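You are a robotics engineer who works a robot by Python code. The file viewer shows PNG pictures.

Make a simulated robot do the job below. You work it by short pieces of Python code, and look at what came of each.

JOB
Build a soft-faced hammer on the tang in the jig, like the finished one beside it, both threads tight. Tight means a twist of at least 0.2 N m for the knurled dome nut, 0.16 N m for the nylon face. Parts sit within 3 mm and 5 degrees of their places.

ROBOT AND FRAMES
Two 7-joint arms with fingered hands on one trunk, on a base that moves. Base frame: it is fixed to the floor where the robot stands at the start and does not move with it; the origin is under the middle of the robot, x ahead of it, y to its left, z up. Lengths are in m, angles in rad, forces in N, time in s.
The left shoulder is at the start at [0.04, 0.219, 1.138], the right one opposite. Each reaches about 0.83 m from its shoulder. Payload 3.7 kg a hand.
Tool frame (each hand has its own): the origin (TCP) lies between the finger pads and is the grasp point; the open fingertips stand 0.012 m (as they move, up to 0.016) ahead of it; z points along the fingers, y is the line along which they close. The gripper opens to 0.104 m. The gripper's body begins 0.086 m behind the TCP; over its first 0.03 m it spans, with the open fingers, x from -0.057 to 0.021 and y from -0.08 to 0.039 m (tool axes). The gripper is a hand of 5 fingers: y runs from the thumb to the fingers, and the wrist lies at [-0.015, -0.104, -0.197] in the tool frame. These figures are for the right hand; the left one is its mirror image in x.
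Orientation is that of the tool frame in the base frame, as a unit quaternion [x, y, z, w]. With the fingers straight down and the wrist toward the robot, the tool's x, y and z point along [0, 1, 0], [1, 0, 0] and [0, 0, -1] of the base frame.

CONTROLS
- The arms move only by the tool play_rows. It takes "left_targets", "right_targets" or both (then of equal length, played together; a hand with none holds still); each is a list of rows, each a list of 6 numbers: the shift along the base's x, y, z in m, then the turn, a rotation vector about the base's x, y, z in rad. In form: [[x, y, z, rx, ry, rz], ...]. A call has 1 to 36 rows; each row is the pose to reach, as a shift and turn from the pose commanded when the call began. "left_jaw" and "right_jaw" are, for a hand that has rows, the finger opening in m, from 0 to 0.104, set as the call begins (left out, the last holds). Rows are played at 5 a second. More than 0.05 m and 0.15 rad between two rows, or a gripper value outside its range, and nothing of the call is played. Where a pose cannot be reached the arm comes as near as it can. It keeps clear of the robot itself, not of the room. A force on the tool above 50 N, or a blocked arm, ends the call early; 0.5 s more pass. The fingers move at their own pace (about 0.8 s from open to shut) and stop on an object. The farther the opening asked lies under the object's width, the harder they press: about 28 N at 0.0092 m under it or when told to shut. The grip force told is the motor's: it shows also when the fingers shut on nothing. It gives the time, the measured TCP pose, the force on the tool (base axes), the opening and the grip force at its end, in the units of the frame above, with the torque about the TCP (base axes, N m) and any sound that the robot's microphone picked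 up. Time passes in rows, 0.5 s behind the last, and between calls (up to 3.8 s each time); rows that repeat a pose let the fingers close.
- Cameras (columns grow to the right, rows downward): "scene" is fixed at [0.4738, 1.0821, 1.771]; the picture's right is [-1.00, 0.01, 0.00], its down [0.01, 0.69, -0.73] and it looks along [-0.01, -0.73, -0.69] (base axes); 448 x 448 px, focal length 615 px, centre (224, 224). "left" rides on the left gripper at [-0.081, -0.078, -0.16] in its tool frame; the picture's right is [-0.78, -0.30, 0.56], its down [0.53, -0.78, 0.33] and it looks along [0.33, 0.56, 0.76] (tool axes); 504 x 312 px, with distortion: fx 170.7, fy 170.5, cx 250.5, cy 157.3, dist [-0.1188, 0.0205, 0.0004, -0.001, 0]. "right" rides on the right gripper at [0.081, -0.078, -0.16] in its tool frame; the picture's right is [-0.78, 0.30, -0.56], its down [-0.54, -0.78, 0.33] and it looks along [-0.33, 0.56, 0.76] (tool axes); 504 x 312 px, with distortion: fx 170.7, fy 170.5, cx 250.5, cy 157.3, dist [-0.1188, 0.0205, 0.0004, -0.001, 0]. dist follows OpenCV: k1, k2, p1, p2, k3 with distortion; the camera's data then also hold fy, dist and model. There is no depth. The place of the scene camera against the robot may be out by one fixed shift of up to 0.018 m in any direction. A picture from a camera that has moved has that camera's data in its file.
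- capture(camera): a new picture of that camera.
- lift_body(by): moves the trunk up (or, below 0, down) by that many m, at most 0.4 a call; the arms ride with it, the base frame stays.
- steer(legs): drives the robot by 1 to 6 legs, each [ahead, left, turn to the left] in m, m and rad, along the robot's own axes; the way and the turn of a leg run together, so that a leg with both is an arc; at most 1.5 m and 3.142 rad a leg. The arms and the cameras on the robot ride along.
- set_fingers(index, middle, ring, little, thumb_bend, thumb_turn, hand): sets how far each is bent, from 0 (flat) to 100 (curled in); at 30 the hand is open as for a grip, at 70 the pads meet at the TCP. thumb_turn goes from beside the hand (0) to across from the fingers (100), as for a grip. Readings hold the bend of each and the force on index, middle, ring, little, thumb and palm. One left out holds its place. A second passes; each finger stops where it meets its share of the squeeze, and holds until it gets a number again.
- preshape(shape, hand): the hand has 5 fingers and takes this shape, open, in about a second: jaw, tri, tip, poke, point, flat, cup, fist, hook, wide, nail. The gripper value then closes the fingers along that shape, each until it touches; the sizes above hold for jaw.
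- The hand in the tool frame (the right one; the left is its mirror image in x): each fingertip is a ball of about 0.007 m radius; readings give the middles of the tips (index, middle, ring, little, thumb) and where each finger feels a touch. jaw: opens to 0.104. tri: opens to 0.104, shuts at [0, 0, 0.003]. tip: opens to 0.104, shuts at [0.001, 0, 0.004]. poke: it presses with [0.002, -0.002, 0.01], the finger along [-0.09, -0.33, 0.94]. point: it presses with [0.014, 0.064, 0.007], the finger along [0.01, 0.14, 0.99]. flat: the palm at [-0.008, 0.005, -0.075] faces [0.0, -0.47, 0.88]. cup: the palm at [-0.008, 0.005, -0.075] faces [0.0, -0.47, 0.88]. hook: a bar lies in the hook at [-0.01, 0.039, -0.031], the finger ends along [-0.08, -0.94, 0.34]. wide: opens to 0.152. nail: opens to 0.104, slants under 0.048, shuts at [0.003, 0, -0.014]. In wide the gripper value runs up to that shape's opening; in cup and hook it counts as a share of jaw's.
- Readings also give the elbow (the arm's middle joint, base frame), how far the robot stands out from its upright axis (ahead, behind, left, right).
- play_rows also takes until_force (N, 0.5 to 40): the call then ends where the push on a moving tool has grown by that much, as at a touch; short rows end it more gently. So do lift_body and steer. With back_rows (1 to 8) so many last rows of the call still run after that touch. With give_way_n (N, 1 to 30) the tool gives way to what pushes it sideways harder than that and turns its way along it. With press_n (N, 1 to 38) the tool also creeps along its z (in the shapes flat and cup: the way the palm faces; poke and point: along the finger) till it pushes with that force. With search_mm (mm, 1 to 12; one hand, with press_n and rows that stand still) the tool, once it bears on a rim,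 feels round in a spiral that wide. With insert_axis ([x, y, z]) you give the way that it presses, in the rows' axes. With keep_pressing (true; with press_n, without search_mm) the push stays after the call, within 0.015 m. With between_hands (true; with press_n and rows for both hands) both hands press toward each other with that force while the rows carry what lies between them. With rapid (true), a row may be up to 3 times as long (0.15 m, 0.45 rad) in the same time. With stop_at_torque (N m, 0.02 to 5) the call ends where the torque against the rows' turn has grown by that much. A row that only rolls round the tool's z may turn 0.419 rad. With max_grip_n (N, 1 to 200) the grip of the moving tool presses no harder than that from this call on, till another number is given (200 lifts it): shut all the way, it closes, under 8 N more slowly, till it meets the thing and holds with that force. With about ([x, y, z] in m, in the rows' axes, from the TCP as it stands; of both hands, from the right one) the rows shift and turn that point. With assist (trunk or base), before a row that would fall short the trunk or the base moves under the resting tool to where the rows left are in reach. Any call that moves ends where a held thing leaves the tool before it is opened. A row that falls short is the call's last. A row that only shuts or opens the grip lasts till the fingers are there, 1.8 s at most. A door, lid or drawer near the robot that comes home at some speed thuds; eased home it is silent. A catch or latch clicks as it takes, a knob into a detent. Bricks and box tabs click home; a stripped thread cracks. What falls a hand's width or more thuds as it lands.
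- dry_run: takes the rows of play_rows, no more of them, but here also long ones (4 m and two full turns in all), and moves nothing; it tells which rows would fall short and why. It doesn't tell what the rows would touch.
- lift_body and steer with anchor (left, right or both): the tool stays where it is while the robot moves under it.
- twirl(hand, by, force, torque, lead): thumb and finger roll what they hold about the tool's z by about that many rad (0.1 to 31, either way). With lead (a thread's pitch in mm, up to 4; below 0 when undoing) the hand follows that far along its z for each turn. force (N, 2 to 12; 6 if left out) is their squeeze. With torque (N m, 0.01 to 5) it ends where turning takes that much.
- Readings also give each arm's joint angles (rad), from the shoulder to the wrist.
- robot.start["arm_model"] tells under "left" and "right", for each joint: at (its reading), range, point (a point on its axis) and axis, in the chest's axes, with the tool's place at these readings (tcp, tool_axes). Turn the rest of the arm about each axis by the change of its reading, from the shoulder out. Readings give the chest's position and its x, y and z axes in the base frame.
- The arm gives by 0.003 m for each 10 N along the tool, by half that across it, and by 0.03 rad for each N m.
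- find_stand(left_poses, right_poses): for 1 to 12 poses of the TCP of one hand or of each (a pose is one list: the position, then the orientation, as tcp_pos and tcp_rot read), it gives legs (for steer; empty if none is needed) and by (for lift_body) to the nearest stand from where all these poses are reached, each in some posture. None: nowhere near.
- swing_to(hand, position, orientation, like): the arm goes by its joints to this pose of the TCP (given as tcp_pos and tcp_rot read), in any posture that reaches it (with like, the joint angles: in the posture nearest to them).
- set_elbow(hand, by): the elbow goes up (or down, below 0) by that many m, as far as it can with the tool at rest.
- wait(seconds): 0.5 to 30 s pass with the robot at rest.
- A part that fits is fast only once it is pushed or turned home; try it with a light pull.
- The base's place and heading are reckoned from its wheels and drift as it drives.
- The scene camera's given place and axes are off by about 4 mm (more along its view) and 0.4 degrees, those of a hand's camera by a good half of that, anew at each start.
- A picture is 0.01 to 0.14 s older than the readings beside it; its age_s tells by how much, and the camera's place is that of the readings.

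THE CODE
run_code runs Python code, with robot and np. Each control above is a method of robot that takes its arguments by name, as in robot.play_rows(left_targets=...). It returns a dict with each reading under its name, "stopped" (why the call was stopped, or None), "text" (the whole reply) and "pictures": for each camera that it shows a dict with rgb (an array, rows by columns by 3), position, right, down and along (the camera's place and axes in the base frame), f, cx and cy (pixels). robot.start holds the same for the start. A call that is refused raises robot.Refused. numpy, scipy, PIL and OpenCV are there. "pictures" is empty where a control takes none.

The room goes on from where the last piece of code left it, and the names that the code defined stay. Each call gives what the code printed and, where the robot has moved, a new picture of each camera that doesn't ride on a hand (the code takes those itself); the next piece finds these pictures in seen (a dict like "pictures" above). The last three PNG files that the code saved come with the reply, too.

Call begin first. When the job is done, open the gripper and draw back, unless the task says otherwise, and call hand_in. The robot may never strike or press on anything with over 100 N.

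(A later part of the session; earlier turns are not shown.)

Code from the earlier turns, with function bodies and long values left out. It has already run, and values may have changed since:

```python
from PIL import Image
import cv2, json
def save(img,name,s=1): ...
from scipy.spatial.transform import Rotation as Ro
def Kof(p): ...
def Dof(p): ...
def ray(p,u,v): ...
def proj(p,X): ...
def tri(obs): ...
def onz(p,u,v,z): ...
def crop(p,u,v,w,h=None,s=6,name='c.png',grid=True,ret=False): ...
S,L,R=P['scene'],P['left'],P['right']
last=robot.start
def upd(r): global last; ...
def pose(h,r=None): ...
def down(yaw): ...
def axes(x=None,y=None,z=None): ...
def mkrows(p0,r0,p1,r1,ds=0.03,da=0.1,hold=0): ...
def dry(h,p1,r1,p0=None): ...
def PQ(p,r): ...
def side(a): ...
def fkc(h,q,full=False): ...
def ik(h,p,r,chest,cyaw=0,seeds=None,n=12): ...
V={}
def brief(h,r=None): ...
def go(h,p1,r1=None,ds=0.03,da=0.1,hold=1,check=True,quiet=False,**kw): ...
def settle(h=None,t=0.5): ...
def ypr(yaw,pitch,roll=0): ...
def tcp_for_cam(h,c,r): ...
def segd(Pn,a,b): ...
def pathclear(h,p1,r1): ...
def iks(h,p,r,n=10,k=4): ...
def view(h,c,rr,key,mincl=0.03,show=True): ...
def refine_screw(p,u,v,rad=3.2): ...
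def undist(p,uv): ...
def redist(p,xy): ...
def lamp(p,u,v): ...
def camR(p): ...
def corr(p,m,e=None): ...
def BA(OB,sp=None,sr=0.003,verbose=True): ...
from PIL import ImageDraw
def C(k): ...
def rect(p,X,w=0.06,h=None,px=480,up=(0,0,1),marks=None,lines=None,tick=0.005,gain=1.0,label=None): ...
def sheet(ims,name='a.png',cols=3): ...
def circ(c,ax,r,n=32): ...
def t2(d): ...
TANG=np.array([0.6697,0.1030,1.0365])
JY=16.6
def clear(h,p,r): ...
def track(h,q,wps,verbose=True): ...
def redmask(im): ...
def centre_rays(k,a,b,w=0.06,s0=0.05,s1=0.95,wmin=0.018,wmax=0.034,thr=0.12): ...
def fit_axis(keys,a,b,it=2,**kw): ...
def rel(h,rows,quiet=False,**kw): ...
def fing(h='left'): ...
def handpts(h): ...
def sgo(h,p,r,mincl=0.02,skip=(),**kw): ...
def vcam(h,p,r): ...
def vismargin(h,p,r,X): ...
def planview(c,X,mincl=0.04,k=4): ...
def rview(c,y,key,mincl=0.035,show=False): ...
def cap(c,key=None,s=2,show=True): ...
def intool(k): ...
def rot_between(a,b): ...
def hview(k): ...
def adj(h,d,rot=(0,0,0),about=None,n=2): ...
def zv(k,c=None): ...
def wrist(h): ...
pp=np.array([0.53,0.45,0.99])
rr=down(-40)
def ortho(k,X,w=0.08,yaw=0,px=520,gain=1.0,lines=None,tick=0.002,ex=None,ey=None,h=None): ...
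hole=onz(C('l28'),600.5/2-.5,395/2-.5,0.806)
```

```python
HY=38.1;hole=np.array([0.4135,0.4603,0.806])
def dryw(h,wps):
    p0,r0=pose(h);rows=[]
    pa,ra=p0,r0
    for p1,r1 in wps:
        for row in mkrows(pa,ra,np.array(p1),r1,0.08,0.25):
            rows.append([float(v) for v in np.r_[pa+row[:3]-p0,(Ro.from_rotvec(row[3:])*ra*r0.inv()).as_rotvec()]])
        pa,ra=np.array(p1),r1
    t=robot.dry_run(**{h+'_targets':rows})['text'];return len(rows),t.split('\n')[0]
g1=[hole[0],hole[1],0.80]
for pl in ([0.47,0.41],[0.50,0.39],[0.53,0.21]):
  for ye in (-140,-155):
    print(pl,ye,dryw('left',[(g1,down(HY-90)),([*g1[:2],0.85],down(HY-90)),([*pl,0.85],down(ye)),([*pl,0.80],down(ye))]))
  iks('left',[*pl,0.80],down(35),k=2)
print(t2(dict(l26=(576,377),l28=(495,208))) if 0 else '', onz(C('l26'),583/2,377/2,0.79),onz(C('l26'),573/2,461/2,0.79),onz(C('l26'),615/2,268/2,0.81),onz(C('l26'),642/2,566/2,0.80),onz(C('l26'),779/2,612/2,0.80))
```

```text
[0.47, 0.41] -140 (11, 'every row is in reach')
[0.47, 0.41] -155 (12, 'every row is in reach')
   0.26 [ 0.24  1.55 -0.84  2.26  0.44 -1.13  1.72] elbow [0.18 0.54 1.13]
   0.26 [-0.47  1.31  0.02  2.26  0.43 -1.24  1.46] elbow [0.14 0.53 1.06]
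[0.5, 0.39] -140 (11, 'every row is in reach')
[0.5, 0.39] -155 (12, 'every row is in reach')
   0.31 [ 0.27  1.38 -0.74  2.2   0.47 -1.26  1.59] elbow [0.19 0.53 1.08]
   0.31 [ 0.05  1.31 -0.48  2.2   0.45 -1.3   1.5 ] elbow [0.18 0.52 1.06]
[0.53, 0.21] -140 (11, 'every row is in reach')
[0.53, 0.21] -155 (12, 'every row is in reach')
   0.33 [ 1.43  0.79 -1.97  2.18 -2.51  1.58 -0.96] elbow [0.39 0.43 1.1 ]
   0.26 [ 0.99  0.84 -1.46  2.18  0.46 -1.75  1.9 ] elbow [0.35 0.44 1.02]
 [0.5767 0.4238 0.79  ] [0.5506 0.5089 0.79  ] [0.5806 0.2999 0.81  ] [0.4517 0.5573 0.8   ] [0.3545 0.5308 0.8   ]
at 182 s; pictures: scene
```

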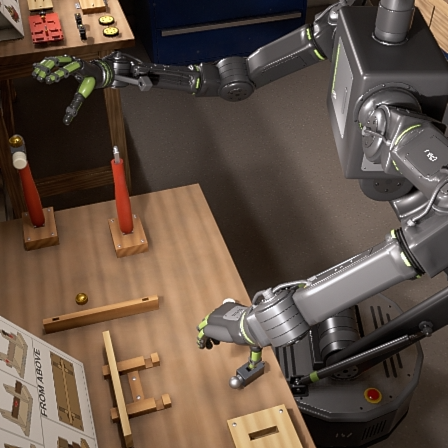

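```python
def fine(h,p,r,tol=0.001,n=2,**kw):
    for i in range(n):
        if np.linalg.norm(pose(h)[0]-p)<tol and (pose(h)[1]*r.inv()).magnitude()<0.008: break
        go(h,p,r,ds=0.005,check=False,quiet=True,**kw)
    brief(h);print('    err mm',((pose(h)[0]-p)*1000).round(1),'deg',np.degrees((pose(h)[1]*r.inv()).as_rotvec()).round(2))
g=np.array([hole[0],hole[1],0.799]);Rg=down(HY-90)
go('left',g+[0,0,0.04],Rg,jaw=0.05)
go('left',g,Rg,ds=0.008,until_force=4);fine('left',g,Rg)
rel('left',[[0,0,0]]*3,jaw=0.03,max_grip_n=20,quiet=True)
rel('left',[[0,0,0]]*4,jaw=0.015,max_grip_n=20);fing()
rel('left',[[0,0,0.004*i] for i in range(1,4)]+[[0,0,0.012]]);settle('left',1.5);fing();print(last['left_mean force']);cap('left','l29')
```

```text
left t=183.1 stop: None p [0.4112 0.4626 0.8397] F [-0.2, 0.8, 0.0] T [0.02, 0.01, -0.01] gap 0.0494 grip 0.1 q [ 0.29  1.92 -1.02  1.85 -0.4   0.62  1.45]
    err mm [-2.3  2.3  0.7] deg [ 0.33 -0.25  0.54]
left t=185.3 stop: None p [0.4173 0.4581 0.7966] F [0.1, 1.2, -0.6] T [0.0, 0.01, -0.03] gap 0.0494 grip 0.2 q [ 0.24  1.81 -1.02  1.78 -0.44  0.59  1.43]
    err mm [ 3.8 -2.2 -2.4] deg [-0.51  0.07 -0.03]
left t=186.8 stop: None p [0.4159 0.4602 0.7997] F [0.1, -0.4, -0.8] T [0.0, -0.07, -0.01] gap 0.0494 grip 0.0 q [ 0.25  1.82 -1.03  1.79 -0.43  0.59  1.42]
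    err mm [ 2.4 -0.1  0.7] deg [-0.32 -0.11  0.18]
left t=190.3 stop: None p [0.4162 0.4601 0.7999] F [0.2, -0.7, -0.1] T [-0.03, -0.06, 0.01] gap 0.0195 grip 12.7 q [ 0.25  1.82 -1.03  1.79 -0.42  0.59  1.42]
bend [62.0, 63.0, 66.0, 67.0, 61.0, 100.0] forces [8.4, 4.7, 1.8, 0.1, 14.1, 0.1] gap 0.0195 grip 12.7
   tips [[-0.0057, 0.0172, 0.0039], [0.0106, 0.0175, 0.0038], [0.0279, 0.0128, 0.0001], [0.0434, 0.014, -0.0126], [-0.0015, -0.0186, 0.0027]]
   touch [[-0.0065, 0.011, 0.0037], [0.0101, 0.0116, 0.0045], [0.0288, 0.0065, 0.0018], None, [-0.001, -0.0138, 0.0028]]
left t=191.5 stop: None p [0.4155 0.4597 0.8107] F [-0.3, 0.2, -2.5] T [0.01, 0.01, -0.02] gap 0.0193 grip 12.8 q [ 0.25  1.85 -1.02  1.8  -0.42  0.6   1.43]
left t=193.0 stop: None p [0.4154 0.4596 0.8105] F [-1.2, 0.7, -2.2] T [-0.04, -0.02, 0.0] gap 0.0189 grip 12.5 q [ 0.25  1.85 -1.02  1.8  -0.42  0.6   1.43]
bend [62.0, 62.0, 66.0, 67.0, 61.0, 100.0] forces [6.7, 3.6, 1.2, 0.1, 11.7, 0.1] gap 0.0189 grip 12.5
   tips [[-0.0057, 0.0172, 0.0039], [0.0106, 0.0175, 0.0038], [0.0278, 0.0114, 0.0001], [0.0434, 0.014, -0.0126], [0.0005, -0.0191, 0.0036]]
   touch [[-0.0059, 0.0122, 0.0039], [0.0103, 0.0124, 0.0042], [0.0297, 0.0074, 0.003], None, [-0.0004, -0.013, 0.002]]
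[-0.09, -0.12, -2.78]
at 193 s; pictures: scene, l29.png
```

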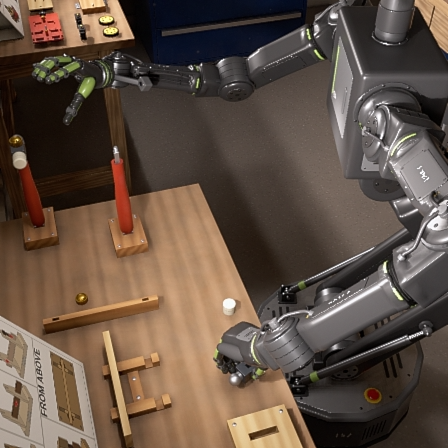

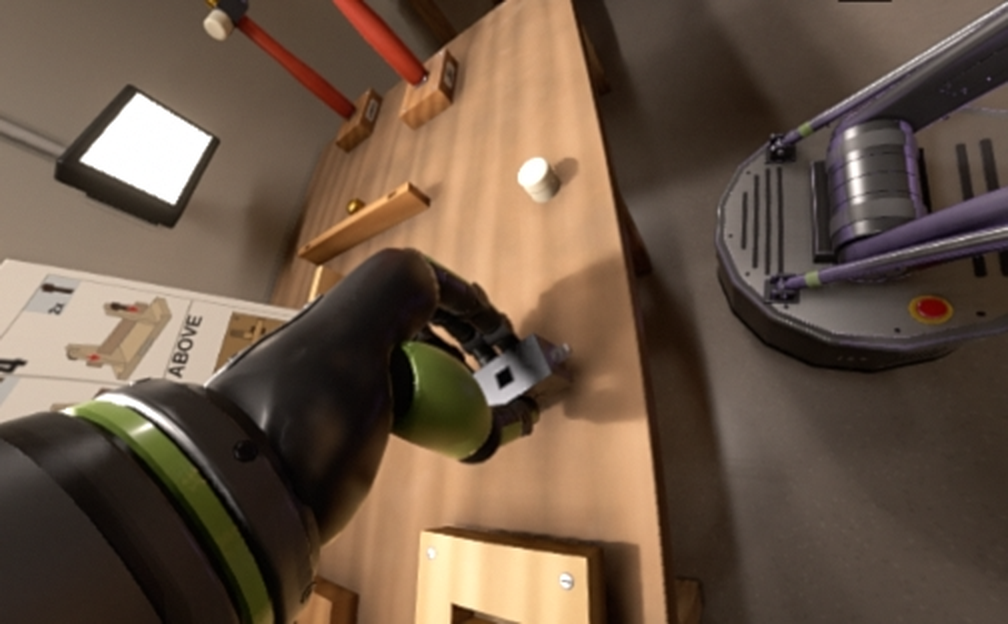

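```python
print(onz(S,97,440,0.78),onz(S,83,365,0.78))
go('left',[0.495,0.405,0.82],down(-155),ds=0.02,da=0.08);fing();print(last['left_elbow'])
rel('left',[[0,0,-0.003*i] for i in range(1,10)],until_force=3.5)
settle('left');print(last['left_mean force'])
rel('left',[[0,0,0]]*3,jaw=0.048)
rel('left',[[0,0,0.012*i] for i in range(1,7)]);settle();cap('left','l30')
```

```text
[0.6864 0.5673 0.78  ] [0.7341 0.4163 0.78  ]
left t=198.0 stop: None p [0.4947 0.4062 0.8201] F [-0.1, -0.4, -1.8] T [0.01, 0.03, 0.04] gap 0.0192 grip 12.5 q [ 1.03  1.07 -1.17  1.36 -1.38  1.93  0.74]
    err mm [-0.3  1.2  0.1] deg [-0.1   0.06 -0.25]
bend [62.0, 63.0, 66.0, 67.0, 61.0, 100.0] forces [6.5, 3.7, 0.9, 0.0, 11.2, 0.0] gap 0.0192 grip 12.5
   tips [[-0.0057, 0.0172, 0.0039], [0.0106, 0.0175, 0.0038], [0.0278, 0.0114, 0.0001], [0.0434, 0.014, -0.0126], [0.0005, -0.0191, 0.0036]]
   touch [[-0.0062, 0.0121, 0.0045], [0.0103, 0.012, 0.0039], [0.0287, 0.0071, 0.0028], None, [0.0006, -0.0145, 0.0032]]
[0.307, 0.4882, 1.0645]
left t=200.3 stop: stopped in row 9 (left hand): the force on the tool changed by as much as was asked; the commanded pose now lies on the row's line, as far along as the tool got p [0.494  0.4047 0.8001] F [1.2, 1.0, -2.5] T [0.0, 0.02, 0.01] gap 0.0194 grip 13.2 q [ 1.    1.05 -1.18  1.33 -1.4   1.9   0.71]
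left t=200.8 stop: None p [0.4939 0.4046 0.8001] F [0.6, -0.4, -1.9] T [-0.01, 0.02, -0.01] gap 0.0194 grip 13.3 q [ 1.    1.05 -1.18  1.33 -1.4   1.9   0.71]
[0.28, -0.09, -1.88]
left t=202.4 stop: None p [0.4938 0.4045 0.7997] F [0.3, 0.4, -0.3] T [-0.03, -0.02, -0.02] gap 0.0472 grip 0.1 q [ 1.    1.05 -1.18  1.33 -1.4   1.9   0.71]
left t=204.1 stop: None p [0.4955 0.4046 0.8705] F [0.3, 0.3, -0.6] T [-0.02, 0.01, 0.01] gap 0.0472 grip 0.0 q [ 1.22  1.12 -1.3   1.42 -1.27  1.98  0.79]
at 205 s; pictures: scene, l30.png
```

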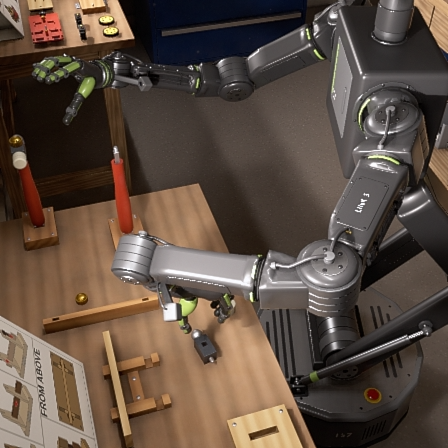

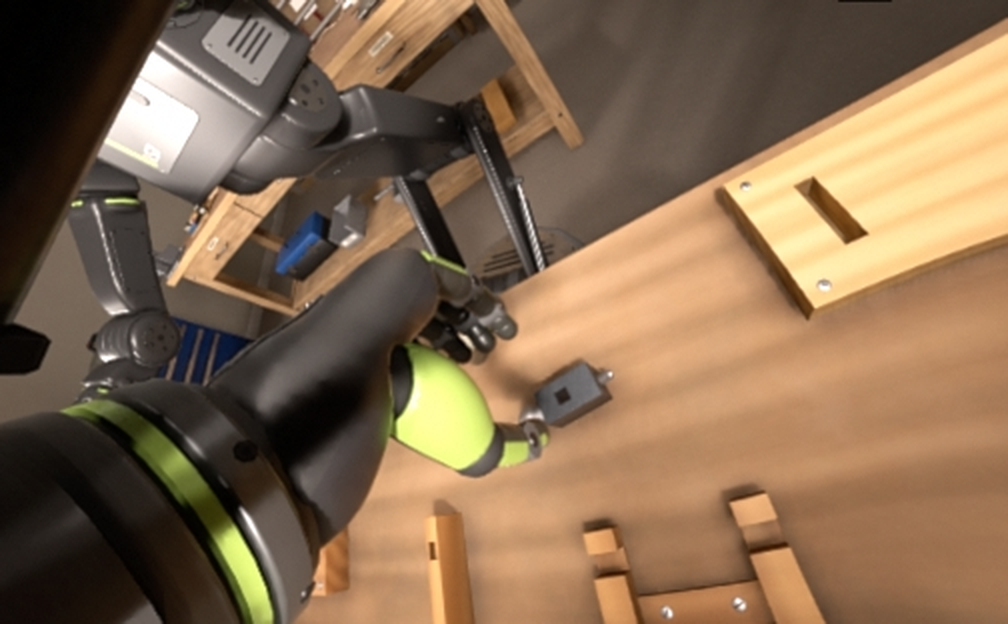

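```python
sgo('left',[0.495,0.41,0.89],down(-65),ds=0.02,da=0.12)
print(dryw('left',[([0.495,0.41,0.89],down(25)),([0.495,0.405,0.80],down(25)),([0.495,0.405,0.9],down(25)),([0.62,0.2,1.08],down(17)),([0.67,0.103,1.07],down(17)),([0.67,0.103,1.02],down(17))]))
```

```text
{'tang': 0.242, 'ref': 0.382, 'refhead': 0.342, 'jig': 0.214, 'table': 0.077}
left t=207.7 stop: None p [0.4932 0.4096 0.8889] F [0.2, 0.4, -0.4] T [0.0, 0.0, -0.01] gap 0.0472 grip 0.2 q [ 1.04  1.58 -1.22  1.74 -1.    1.08  1.97]
    err mm [-1.8 -0.4 -1.1] deg [ 0.17  0.27 -0.04]
(18, 'left hand would fall short: row 17, 18 (row 17: joint 1, 2 at its end (1 is at the shoulder); short by 0.037 m and 0.0 rad; another posture of the arm reaches the last pose; with assist the robot looks for a place from which the rows are in reach)')
at 208 s; pictures: scene
```

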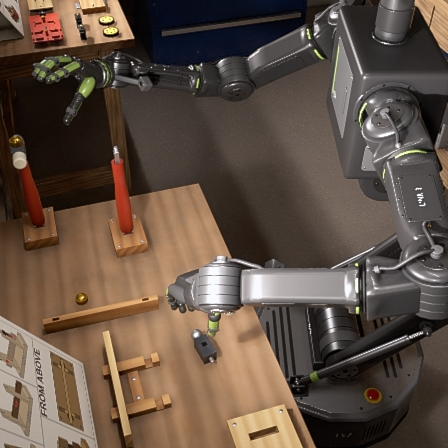

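```python
sgo('left',[0.52,0.38,0.92],down(10),ds=0.02,da=0.12);settle();cap('left','l31');print(last['left_elbow'])
WP=[([0.495,0.41,0.87],down(25)),([0.495,0.405,0.80],down(25)),([0.495,0.405,0.87],down(25)),([0.58,0.22,0.92],down(17)),([0.60,0.19,1.08],down(17)),([0.67,0.103,1.07],down(17)),([0.67,0.103,1.02],down(17))]
print(dryw('left',WP))
```

```text
{'tang': 0.234, 'ref': 0.378, 'refhead': 0.344, 'jig': 0.226, 'table': 0.096}
left t=213.5 stop: None p [0.5199 0.3807 0.9224] F [-0.5, 0.1, 0.0] T [0.01, 0.02, 0.01] gap 0.0472 grip 0.1 q [-0.31  2.39 -0.29  2.25  0.64 -0.39  1.87]
    err mm [-0.1  0.7  2.4] deg [0.29 0.35 0.3 ]
[0.2459, 0.4412, 1.3538]
(13, 'every row is in reach')
at 214 s; pictures: scene, l31.png
```

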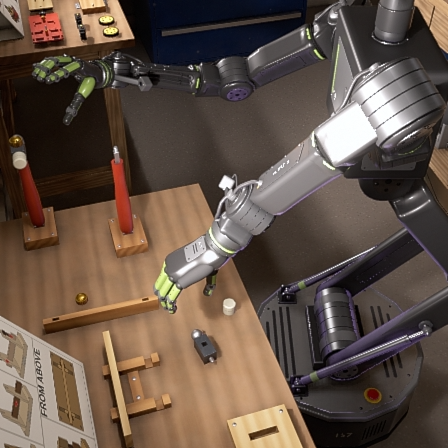

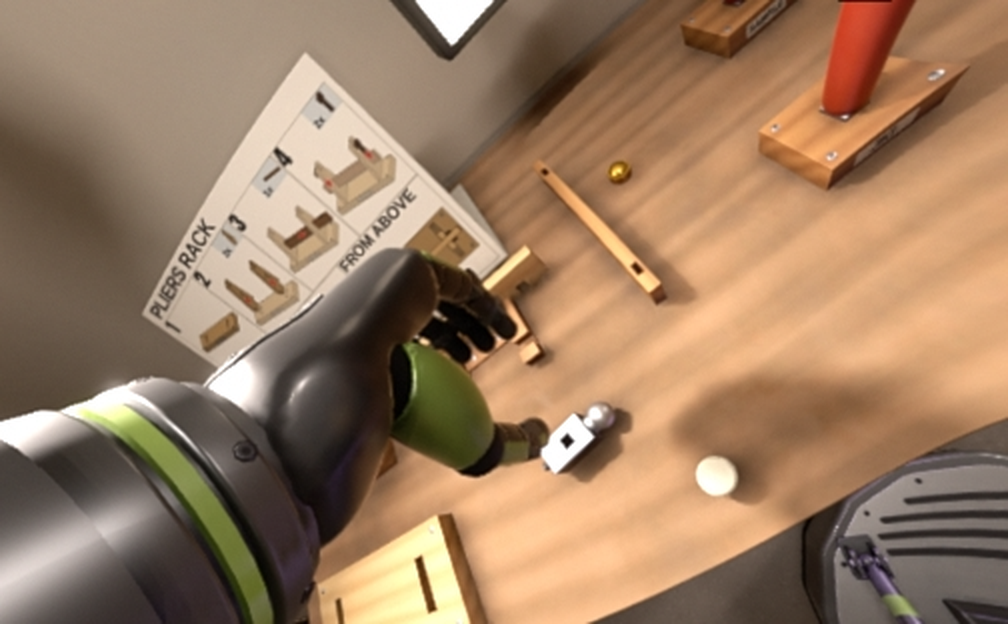

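```python
upd(robot.set_elbow(hand='left',by=-0.27));brief('left');print(last['left_elbow'])
print(dryw('left',WP))
settle();cap('left','l32',show=False)
hole=t2(dict(l30=(563,395),l31=(567,440.5)));hole=onz(C('l31'),567/2-.5,440.5/2-.5,0.806);print(hole)
sheet([ortho(k,hole,0.09,115) for k in ('l30','l31','l32')])
```

```text
left t=217.3 stop: None p [0.5202 0.3811 0.9232] F [0.3, -0.4, 0.0] T [-0.02, 0.04, -0.04] gap 0.0472 grip 0.1 q [ 0.59  1.62 -0.69  2.25  1.   -1.07  1.  ]
[0.1721, 0.5387, 1.1536]
(13, 'every row is in reach')
[0.4955 0.4068 0.8038] [1. 1.]
[0.4961 0.4056 0.806 ]
at 218 s; pictures: scene, a.png
```

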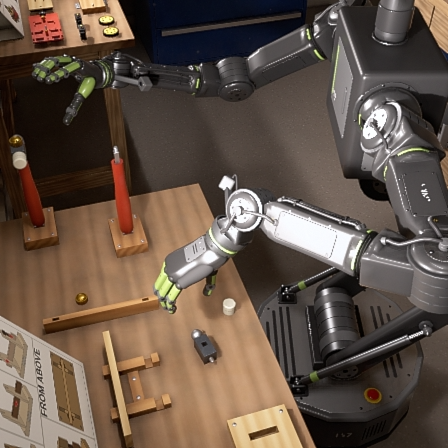

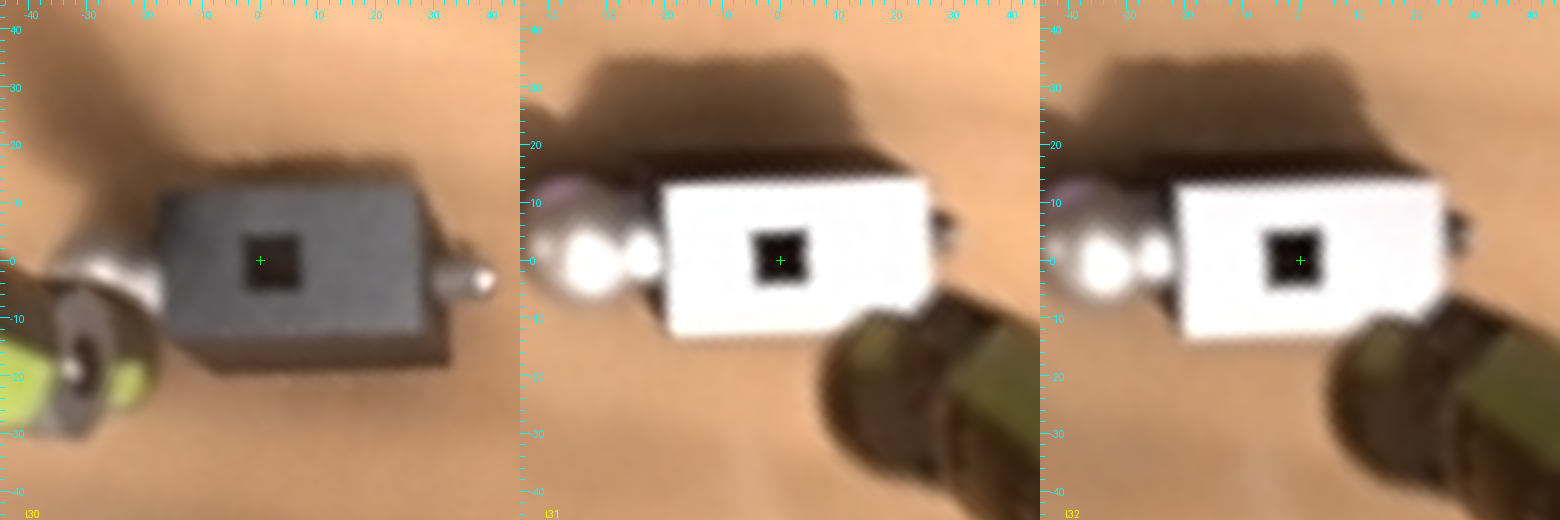

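```python
HY=116.7;u=np.array([np.cos(np.radians(HY)),np.sin(np.radians(HY)),0])
g=np.array([0.496,0.406,0.7995])-0.005*u;Rg=down(HY-90)
go('left',g+[0,0,0.045],Rg,jaw=0.05)
fine('left',g+[0,0,0.025],Rg)
go('left',g,Rg,ds=0.008,until_force=4);fine('left',g,Rg,tol=0.0015,n=1);cap('left','l33',show=False)
rel('left',[[0,0,0]]*3,jaw=0.03,max_grip_n=20,quiet=True)
rel('left',[[0,0,0]]*4,jaw=0.012,max_grip_n=20);fing();cap('left','l34',show=False)
rel('left',[[0,0,0.004*i] for i in range(1,4)]+[[0,0,0.012]]);settle('left',1.5);fing();print(last['left_mean force']);cap('left','l35')
zt=pose('left',None)[1].inv().apply([0,0,0.806-V['l34']['L'][0][2]])[2];print(zt)
sheet([ortho(intool(k),[0.005,0,zt],0.08,ex=[1,0,0],ey=[0,-1,0]) for k in ('l33','l34','l35')])
```

```text
left t=219.1 stop: None p [0.4985 0.4005 0.845 ] F [0.1, -0.4, -0.3] T [-0.06, 0.03, 0.01] gap 0.0495 grip 0.1 q [ 0.44  1.57 -0.84  2.26  0.64 -1.11  1.45]
    err mm [ 0.3 -1.   0.5] deg [ 0.06  0.1  -0.14]
left t=221.0 stop: None p [0.4976 0.403  0.8266] F [-0.4, 0.0, -0.1] T [0.01, -0.01, 0.03] gap 0.0495 grip 0.0 q [ 0.41  1.55 -0.87  2.24  0.56 -1.08  1.5 ]
    err mm [-0.6  1.5  2.1] deg [-0.02 -0.26  0.27]
left t=222.5 stop: None p [0.4969 0.3987 0.7974] F [-0.9, -0.7, 0.4] T [-0.02, 0.0, -0.02] gap 0.0495 grip 0.0 q [ 0.37  1.5  -0.9   2.2   0.48 -1.05  1.52]
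    err mm [-1.3 -2.8 -2.1] deg [-0.06 -0.1  -0.2 ]
left t=223.1 stop: None p [0.4995 0.4036 0.7999] F [-0.4, 0.1, -0.3] T [0.01, -0.02, 0.0] gap 0.0495 grip 0.1 q [ 0.38  1.5  -0.89  2.19  0.5  -1.06  1.51]
    err mm [1.3 2.1 0.4] deg [ 0.02  0.26 -0.04]
left t=226.4 stop: None p [0.4992 0.4038 0.7995] F [-0.8, 1.3, -0.3] T [0.03, -0.03, 0.01] gap 0.0182 grip 20.2 q [ 0.38  1.5  -0.89  2.19  0.5  -1.06  1.51]
bend [62.0, 62.0, 63.0, 67.0, 62.0, 100.0] forces [12.5, 4.9, 2.7, 0.1, 20.2, 0.0] gap 0.0182 grip 20.2
   tips [[-0.0069, 0.0167, 0.0043], [0.0108, 0.0173, 0.0047], [0.0281, 0.0157, 0.0005], [0.0428, 0.0126, -0.012], [-0.0006, -0.0186, 0.0032]]
   touch [[-0.0067, 0.0128, 0.0034], [0.0093, 0.0124, 0.0036], [0.0274, 0.0111, 0.0008], None, [-0.0009, -0.0141, 0.0032]]
left t=227.3 stop: None p [0.4986 0.4028 0.8135] F [0.0, 0.8, -2.5] T [-0.01, 0.0, -0.03] gap 0.0188 grip 19.6 q [ 0.39  1.52 -0.88  2.21  0.54 -1.08  1.49]
left t=228.8 stop: None p [0.4987 0.403  0.8132] F [0.2, -0.3, -3.5] T [0.0, -0.01, -0.02] gap 0.0188 grip 20.1 q [ 0.39  1.52 -0.88  2.21  0.54 -1.08  1.49]
bend [62.0, 62.0, 63.0, 67.0, 62.0, 100.0] forces [11.6, 5.0, 3.1, 0.0, 19.7, 0.0] gap 0.0188 grip 20.1
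   tips [[-0.0069, 0.0167, 0.0043], [0.0108, 0.0173, 0.0047], [0.0267, 0.0171, 0.0005], [0.0428, 0.0126, -0.012], [-0.0006, -0.0186, 0.0032]]
   touch [[-0.007, 0.0128, 0.004], [0.0101, 0.0123, 0.0039], [0.0267, 0.0122, 0.0004], None, [0.0008, -0.013, 0.0034]]
[0.05, -0.02, -2.79]
-0.00649993503150978
at 229 s; pictures: scene, l35.png, a.png
```

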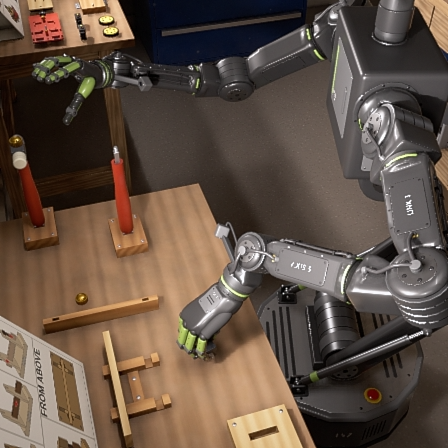

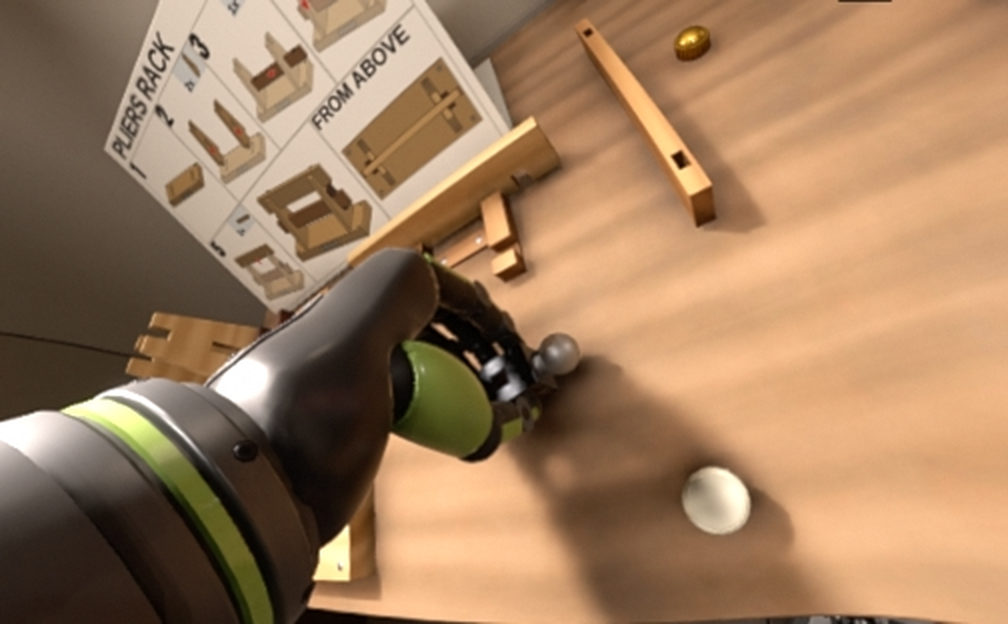

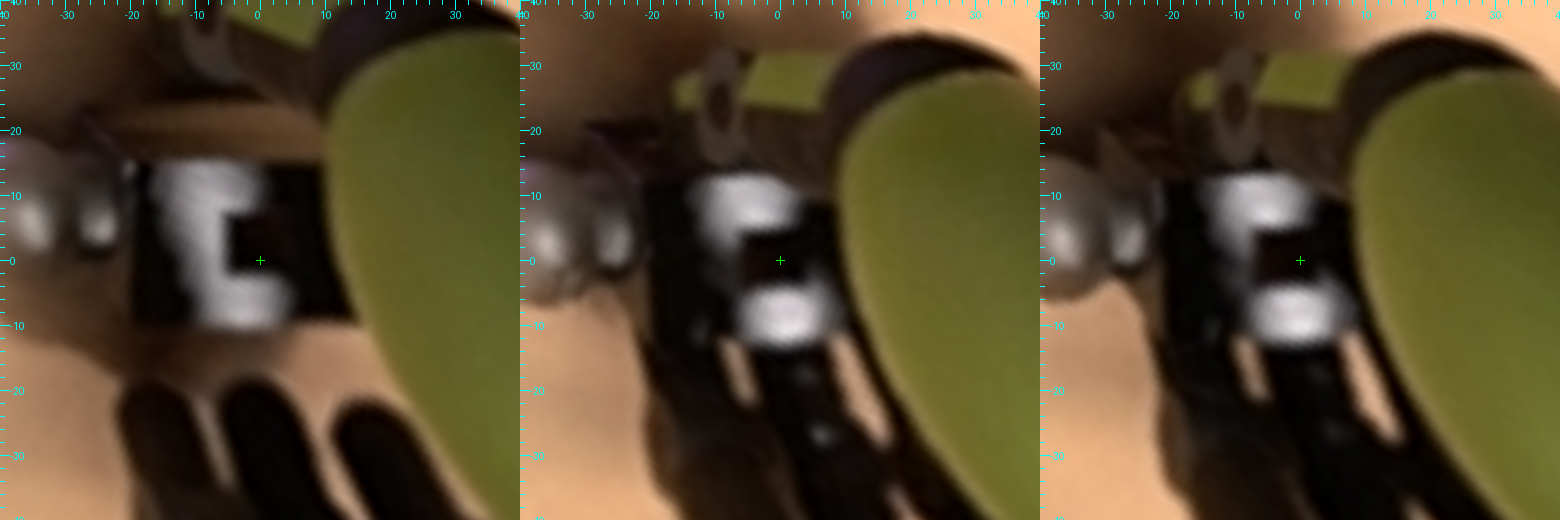

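```python
HELD=[[x,0,0.0065,0.016] for x in np.linspace(-0.03,0.03,5)]
def armpts(h,p,r,el=None):
    H=handpts(h);W=r.apply(H[:,:3])+p;rad=H[:,3]
    if el is not None:
        w=p+r.apply([0.015*(1 if h=='left' else -1),-0.104,-0.197])
        W=np.vstack([W,[w+(np.array(el)-w)*t for t in np.linspace(0.1,1,8)]]);rad=np.r_[rad,[0.05]*8]
    return W,rad
_clear=clear
def clear(h,p,r):
    d=_clear(h,p,r);o='left' if h=='right' else 'right'
    W,ra=armpts(h,p,r);W2,rb=armpts(o,*pose(o),last[o+'_elbow'])
    d['other']=float((np.linalg.norm(W[:,None]-W2[None],axis=2)-ra[:,None]-rb[None]).min());return d
rview([0.63,-0.13,1.02],(62,70,0),'r28')
sgo('left',[0.495,0.40,0.88],down(25),ds=0.02)
sgo('left',[0.57,0.22,0.93],down(17),ds=0.02)
sgo('left',[0.60,0.19,1.085],down(17),ds=0.02);print(last['left_elbow'])
hole_t=np.array([0.003,0,0.0195]);Rh=down(JY)
Ph=TANG+[0,0,0.015]-Rh.apply(hole_t)
sgo('left',Ph+[0,0,0.012],Rh,ds=0.015,skip=('tang',));fing()
fine('left',Ph,Rh);settle();cap('right','r29');cap('left','l36')
```

```text
{'tang': 0.127, 'ref': 0.086, 'refhead': 0.08, 'jig': 0.196, 'table': 0.173, 'other': 0.378}
{'tang': 0.231, 'ref': 0.406, 'refhead': 0.375, 'jig': 0.234, 'table': 0.022, 'other': 0.385}
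left t=231.7 stop: None p [0.4946 0.4003 0.8782] F [-0.3, -0.1, -3.2] T [0.0, -0.01, 0.01] gap 0.0184 grip 19.7 q [ 0.48  1.65 -0.78  2.31  0.75 -1.1   1.4 ]
    err mm [-0.4  0.3 -1.8] deg [ 0.04 -0.16  0.07]
{'tang': 0.096, 'ref': 0.244, 'refhead': 0.217, 'jig': 0.123, 'table': 0.078, 'other': 0.212}
left t=234.5 stop: None p [0.5715 0.2208 0.9302] F [-0.1, -0.2, -1.6] T [-0.01, 0.0, -0.01] gap 0.0185 grip 19.8 q [ 0.91  0.84 -0.83  2.23  0.67 -1.84  1.24]
    err mm [1.5 0.8 0.2] deg [-0.18  0.14  0.09]
{'tang': 0.061, 'ref': 0.212, 'refhead': 0.187, 'jig': 0.129, 'table': 0.137, 'other': 0.192}
left t=237.0 stop: None p [0.6009 0.1897 1.0843] F [0.0, -0.9, -2.8] T [0.0, 0.0, 0.0] gap 0.0185 grip 19.2 q [ 1.68  0.77 -1.22  2.    1.15 -1.86  1.35]
    err mm [ 0.9 -0.3 -0.7] deg [ 0.34 -0.11 -0.33]
[0.3994, 0.4262, 1.1773]
{'tang': 0.009, 'ref': 0.116, 'refhead': 0.112, 'jig': 0.246, 'table': 0.28, 'other': 0.079}
left t=239.2 stop: None p [0.6712 0.099  1.0831] F [0.6, -0.2, -3.1] T [0.0, 0.02, 0.03] gap 0.0185 grip 19.8 q [ 1.74  0.45 -1.35  1.63  1.09 -1.76  1.35]
    err mm [ 0.6 -1.1  0.1] deg [-0.02  0.16  0.07]
bend [62.0, 62.0, 63.0, 67.0, 62.0, 100.0] forces [11.1, 4.8, 2.5, 0.0, 18.4, 0.0] gap 0.0185 grip 19.8
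   tips [[-0.0069, 0.0167, 0.0043], [0.0108, 0.0173, 0.0047], [0.0267, 0.0171, 0.0005], [0.0428, 0.0126, -0.012], [-0.0004, -0.0178, 0.0026]]
   touch [[-0.0064, 0.0133, 0.003], [0.0106, 0.0119, 0.0035], [0.0276, 0.0128, 0.0002], None, [0.0, -0.0137, 0.0035]]
left t=241.6 stop: None p [0.6679 0.1005 1.0727] F [-0.3, -0.5, -1.6] T [-0.03, -0.06, 0.01] gap 0.0185 grip 19.6 q [ 1.72  0.46 -1.36  1.66  1.07 -1.75  1.38]
    err mm [-2.7  0.4  1.7] deg [-0.18 -0.44 -0.02]
at 242 s; pictures: scene, r29.png, l36.png
```

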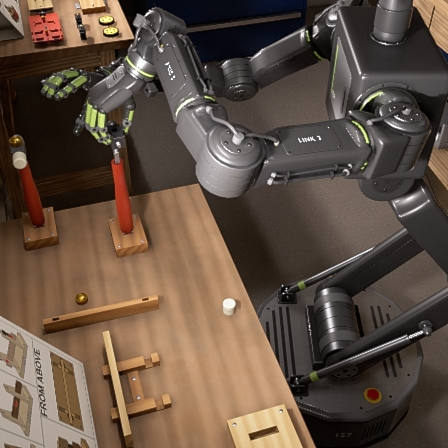

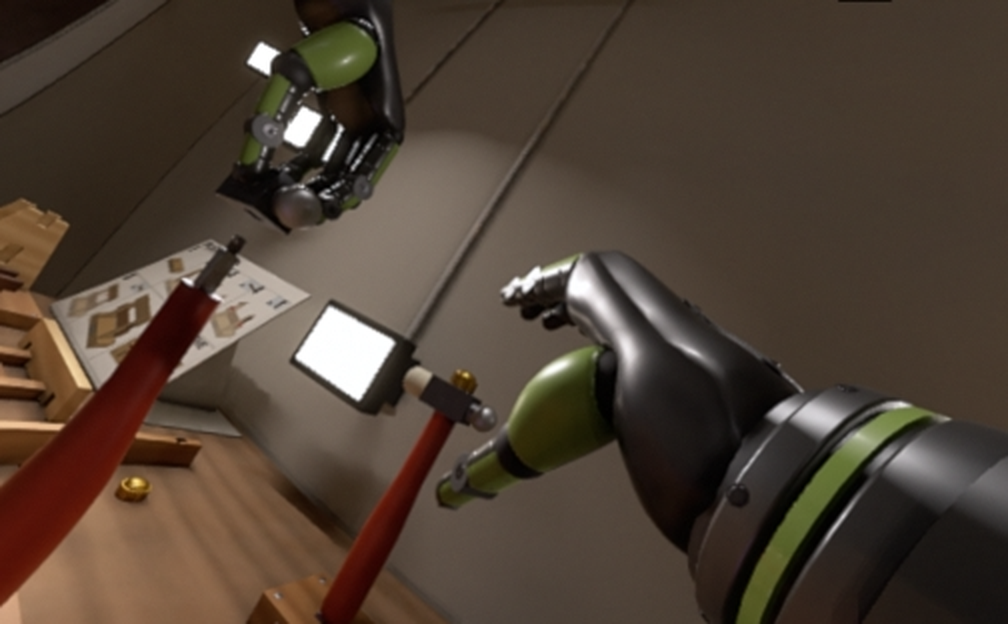

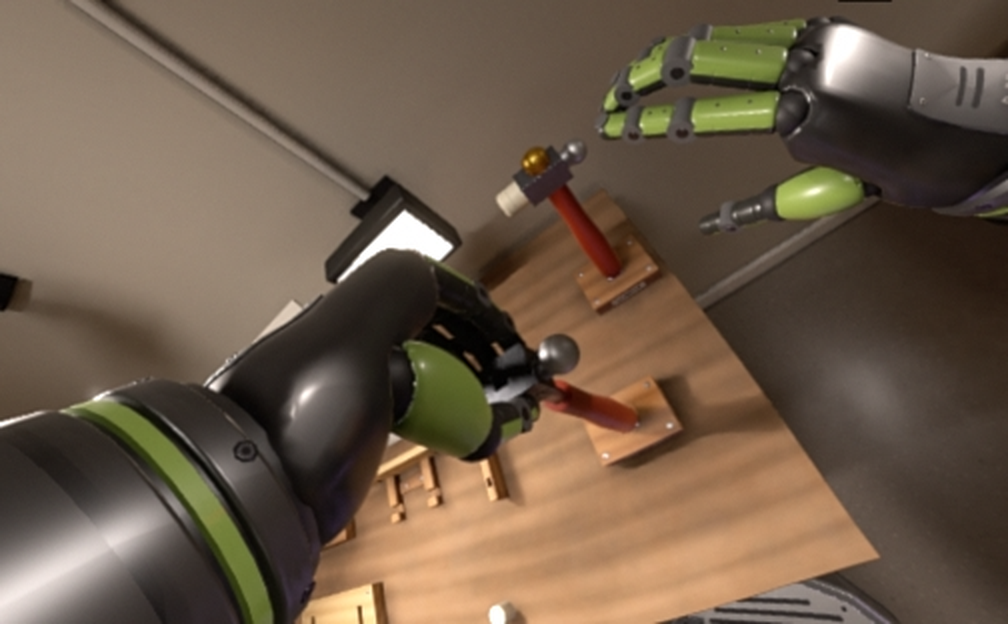

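```python
def headwire(c,yaw,tilt=(0,0)):
    Rz=Ro.from_euler('z',yaw+90,degrees=True)*Ro.from_euler('xy',tilt,degrees=True)
    def Pn(x,y,z): return np.array(c)+Rz.apply([x,y,z])
    L=[]
    for z in (0,0.026): L.append([Pn(x,y,z) for x,y in [(-.0195,-.013),(.026,-.013),(.026,.013),(-.0195,.013),(-.0195,-.013)]])
    for x in (-.0195,.026):
        for y in (-.013,.013): L.append([Pn(x,y,0),Pn(x,y,.026)])
    L.append([Pn(x,y,0) for x,y in [(-.005,-.005),(.005,-.005),(.005,.005),(-.005,.005),(-.005,-.005)]])
    return L
TL=[[TANG,TANG-[0,0,0.03]]]
c=[0.53,0.065,0.985]
for y in [(0,70,0),(5,65,0),(-10,70,0)]:
    r=ypr(*y);p=tcp_for_cam('right',c,r);print(y,p,pathclear('right',p,r),vismargin('right',p,r,np.array([TANG+[0,0.04,0.04],TANG+[0,-0.04,0.04],TANG-[0,0,0.04]])),dry('right',p,r)[:30])
```

```text
(0, 70, 0) [ 0.707  -0.016   1.0036] {'tang': 0.084, 'ref': 0.088, 'refhead': 0.083, 'jig': 0.139, 'table': 0.138, 'other': 0.046} 20.177182485966483 every row is in reach
right fi
(5, 65, 0) [ 0.7144 -0.0002  0.9881] {'tang': 0.068, 'ref': 0.087, 'refhead': 0.081, 'jig': 0.121, 'table': 0.14, 'other': 0.032} 19.412574434808988 every row is in reach
right fi
(-10, 70, 0) [ 0.6903 -0.0455  1.0036] {'tang': 0.095, 'ref': 0.089, 'refhead': 0.084, 'jig': 0.152, 'table': 0.138, 'other': 0.071} -17.538482809500834 every row is in reach
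right fi
at 242 s; pictures: scene
```

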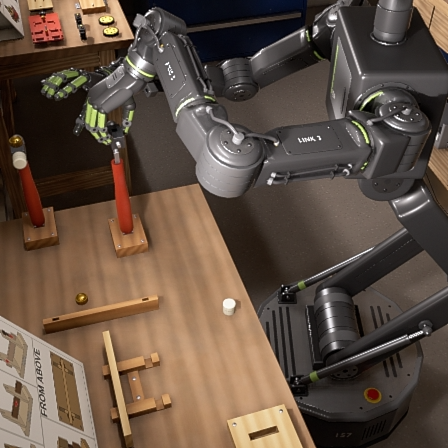

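```python
cA2=[0.53,0.065,0.985]
rview(cA2,(0,70,0),'r30',show=True)
def hv(k,wire=True,gain=2.2,c=None):
    t,r=V[k]['L'];hb=t+r.apply(hole_t);yaw=np.degrees(np.arctan2(*r.apply([0,1,0])[[1,0]]))
    return rect(k,TANG+[0,0,0.012] if c is None else c,0.08,0.07,780,lines=(headwire(hb,yaw)+TL) if wire else None,marks=[],gain=gain,tick=0.0025)
sheet([hv('r30'),hv('r29'),hv('r30',False),hv('r29',False)],cols=2)
print(V['r29']['L'][0],V['r30']['L'][0])
```

```text
{'tang': 0.084, 'ref': 0.088, 'refhead': 0.083, 'jig': 0.139, 'table': 0.138, 'other': 0.046}
[0.668  0.1005 1.0723] [0.6693 0.1001 1.0726]
at 245 s; pictures: scene, r30.png, a.png
```

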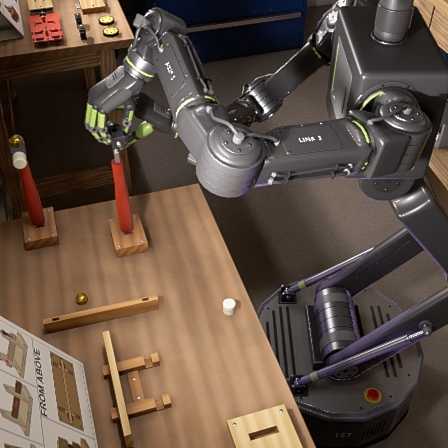

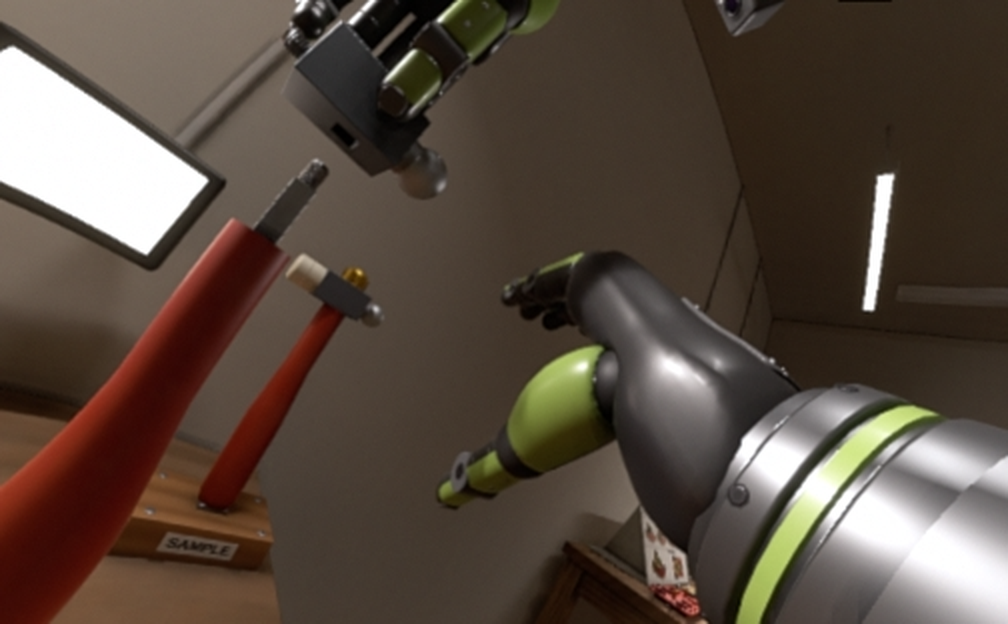

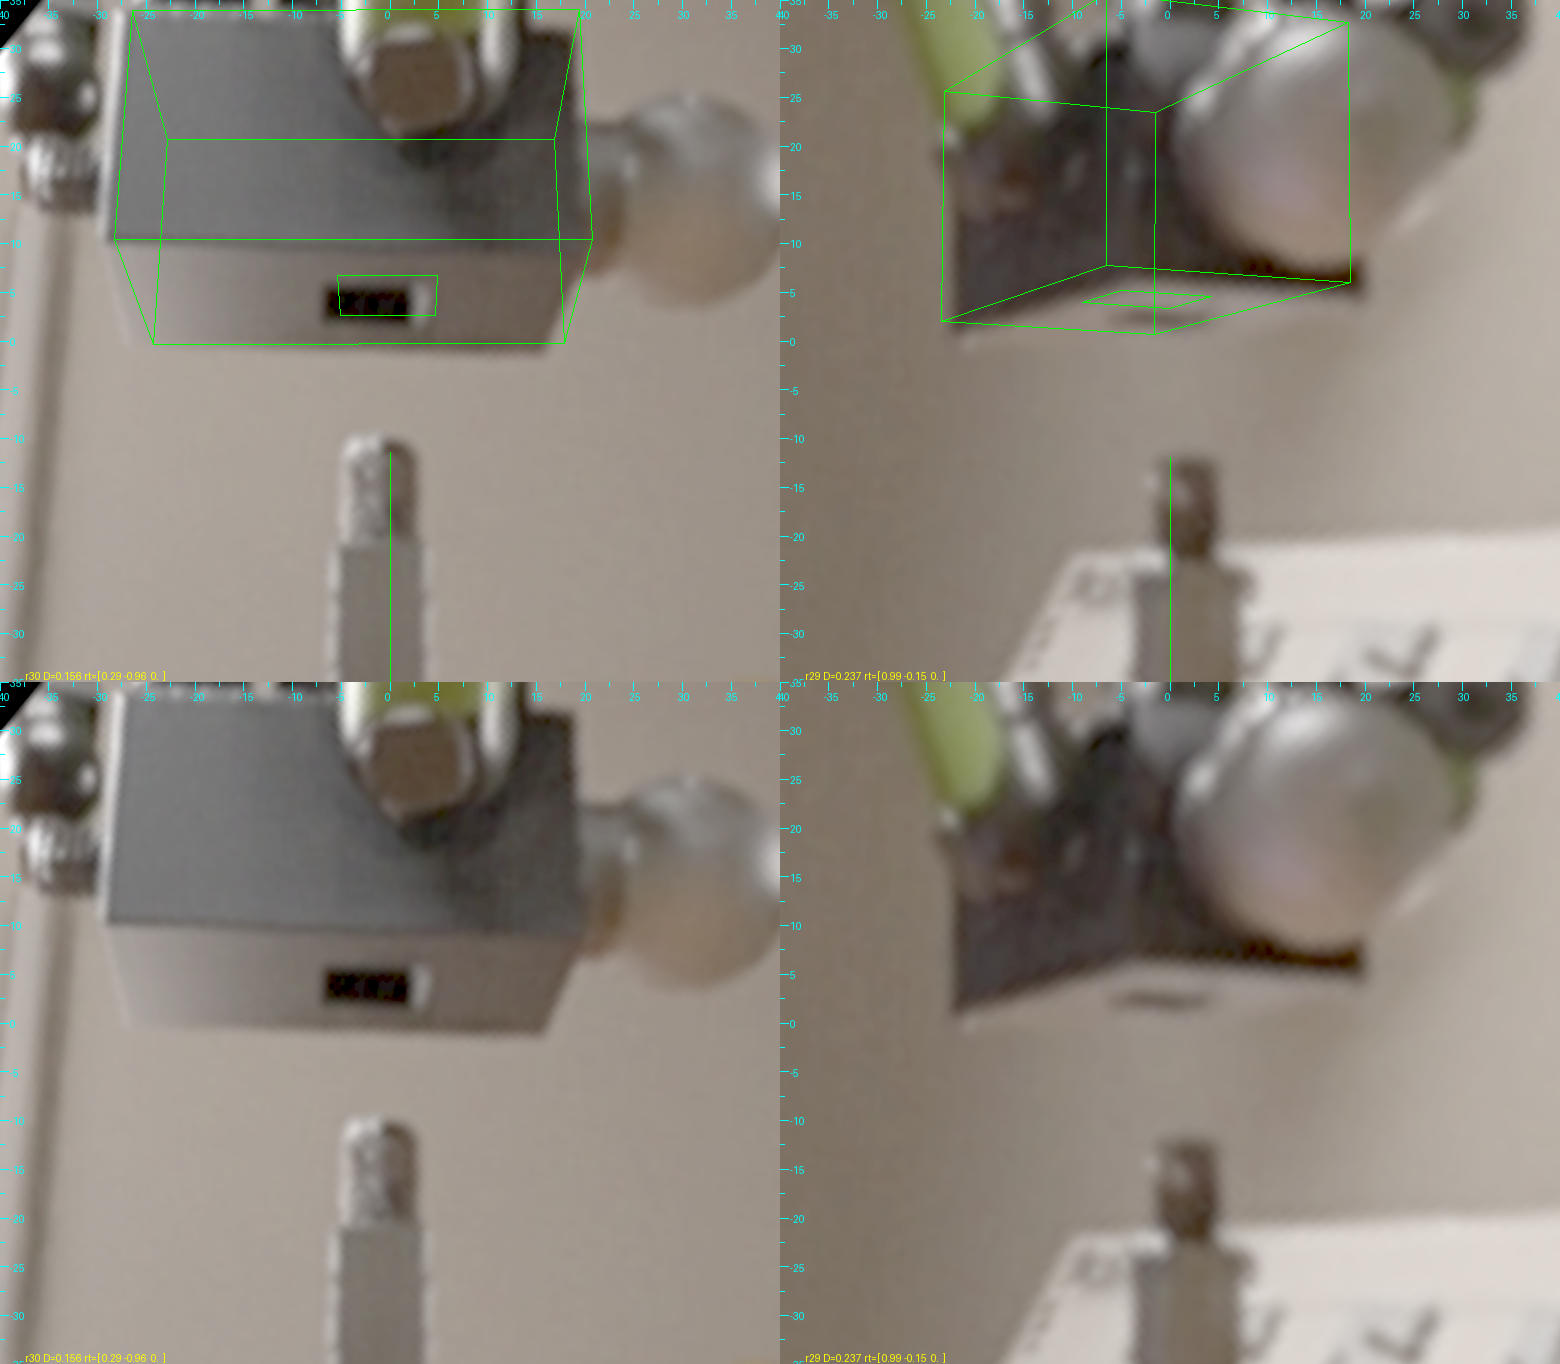

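```python
adj('left',[0.0018,0.0003,-0.008],[0,0,np.radians(-2)])
cap('right','r31',show=False)
rel('left',[[0,0,-0.003*i] for i in range(1,18)],until_force=4);fing()
settle('left');print(last['left_mean force']);cap('right','r32',show=False)
sheet([hv('r31',False),hv('r32',False,c=TANG-[0,0,0.015])],cols=2)
```

```text
left t=245.9 stop: None p [0.6722 0.0994 1.0654] F [0.0, -0.4, -2.7] T [0.01, 0.01, 0.0] gap 0.0183 grip 19.6 q [ 1.7   0.47 -1.36  1.66  1.06 -1.72  1.35]
left t=249.7 stop: stopped in row 16 (left hand): the force on the tool changed by as much as was asked; the commanded pose now lies on the row's line, as far along as the tool got p [0.6698 0.1009 1.0227] F [0.7, -0.8, -0.6] T [0.03, -0.03, -0.02] gap 0.0183 grip 20.5 q [ 1.62  0.49 -1.39  1.71  1.   -1.68  1.39]
bend [62.0, 63.0, 63.0, 67.0, 62.0, 100.0] forces [11.2, 5.7, 1.6, 0.1, 19.0, 0.0] gap 0.0183 grip 20.5
   tips [[-0.0051, 0.0168, 0.0038], [0.0105, 0.0173, 0.0036], [0.0272, 0.0171, -0.0005], [0.0428, 0.0126, -0.012], [-0.0003, -0.0183, 0.0028]]
   touch [[-0.0051, 0.013, 0.0047], [0.0109, 0.0117, 0.0038], [0.027, 0.011, 0.0005], None, [-0.0001, -0.0131, 0.0033]]
left t=250.2 stop: None p [0.6695 0.1006 1.0228] F [0.5, -0.7, -1.4] T [0.01, -0.02, -0.02] gap 0.0183 grip 20.0 q [ 1.62  0.49 -1.39  1.71  1.   -1.68  1.39]
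[0.17, 0.18, -1.59]
at 250 s; pictures: scene, a.png
```

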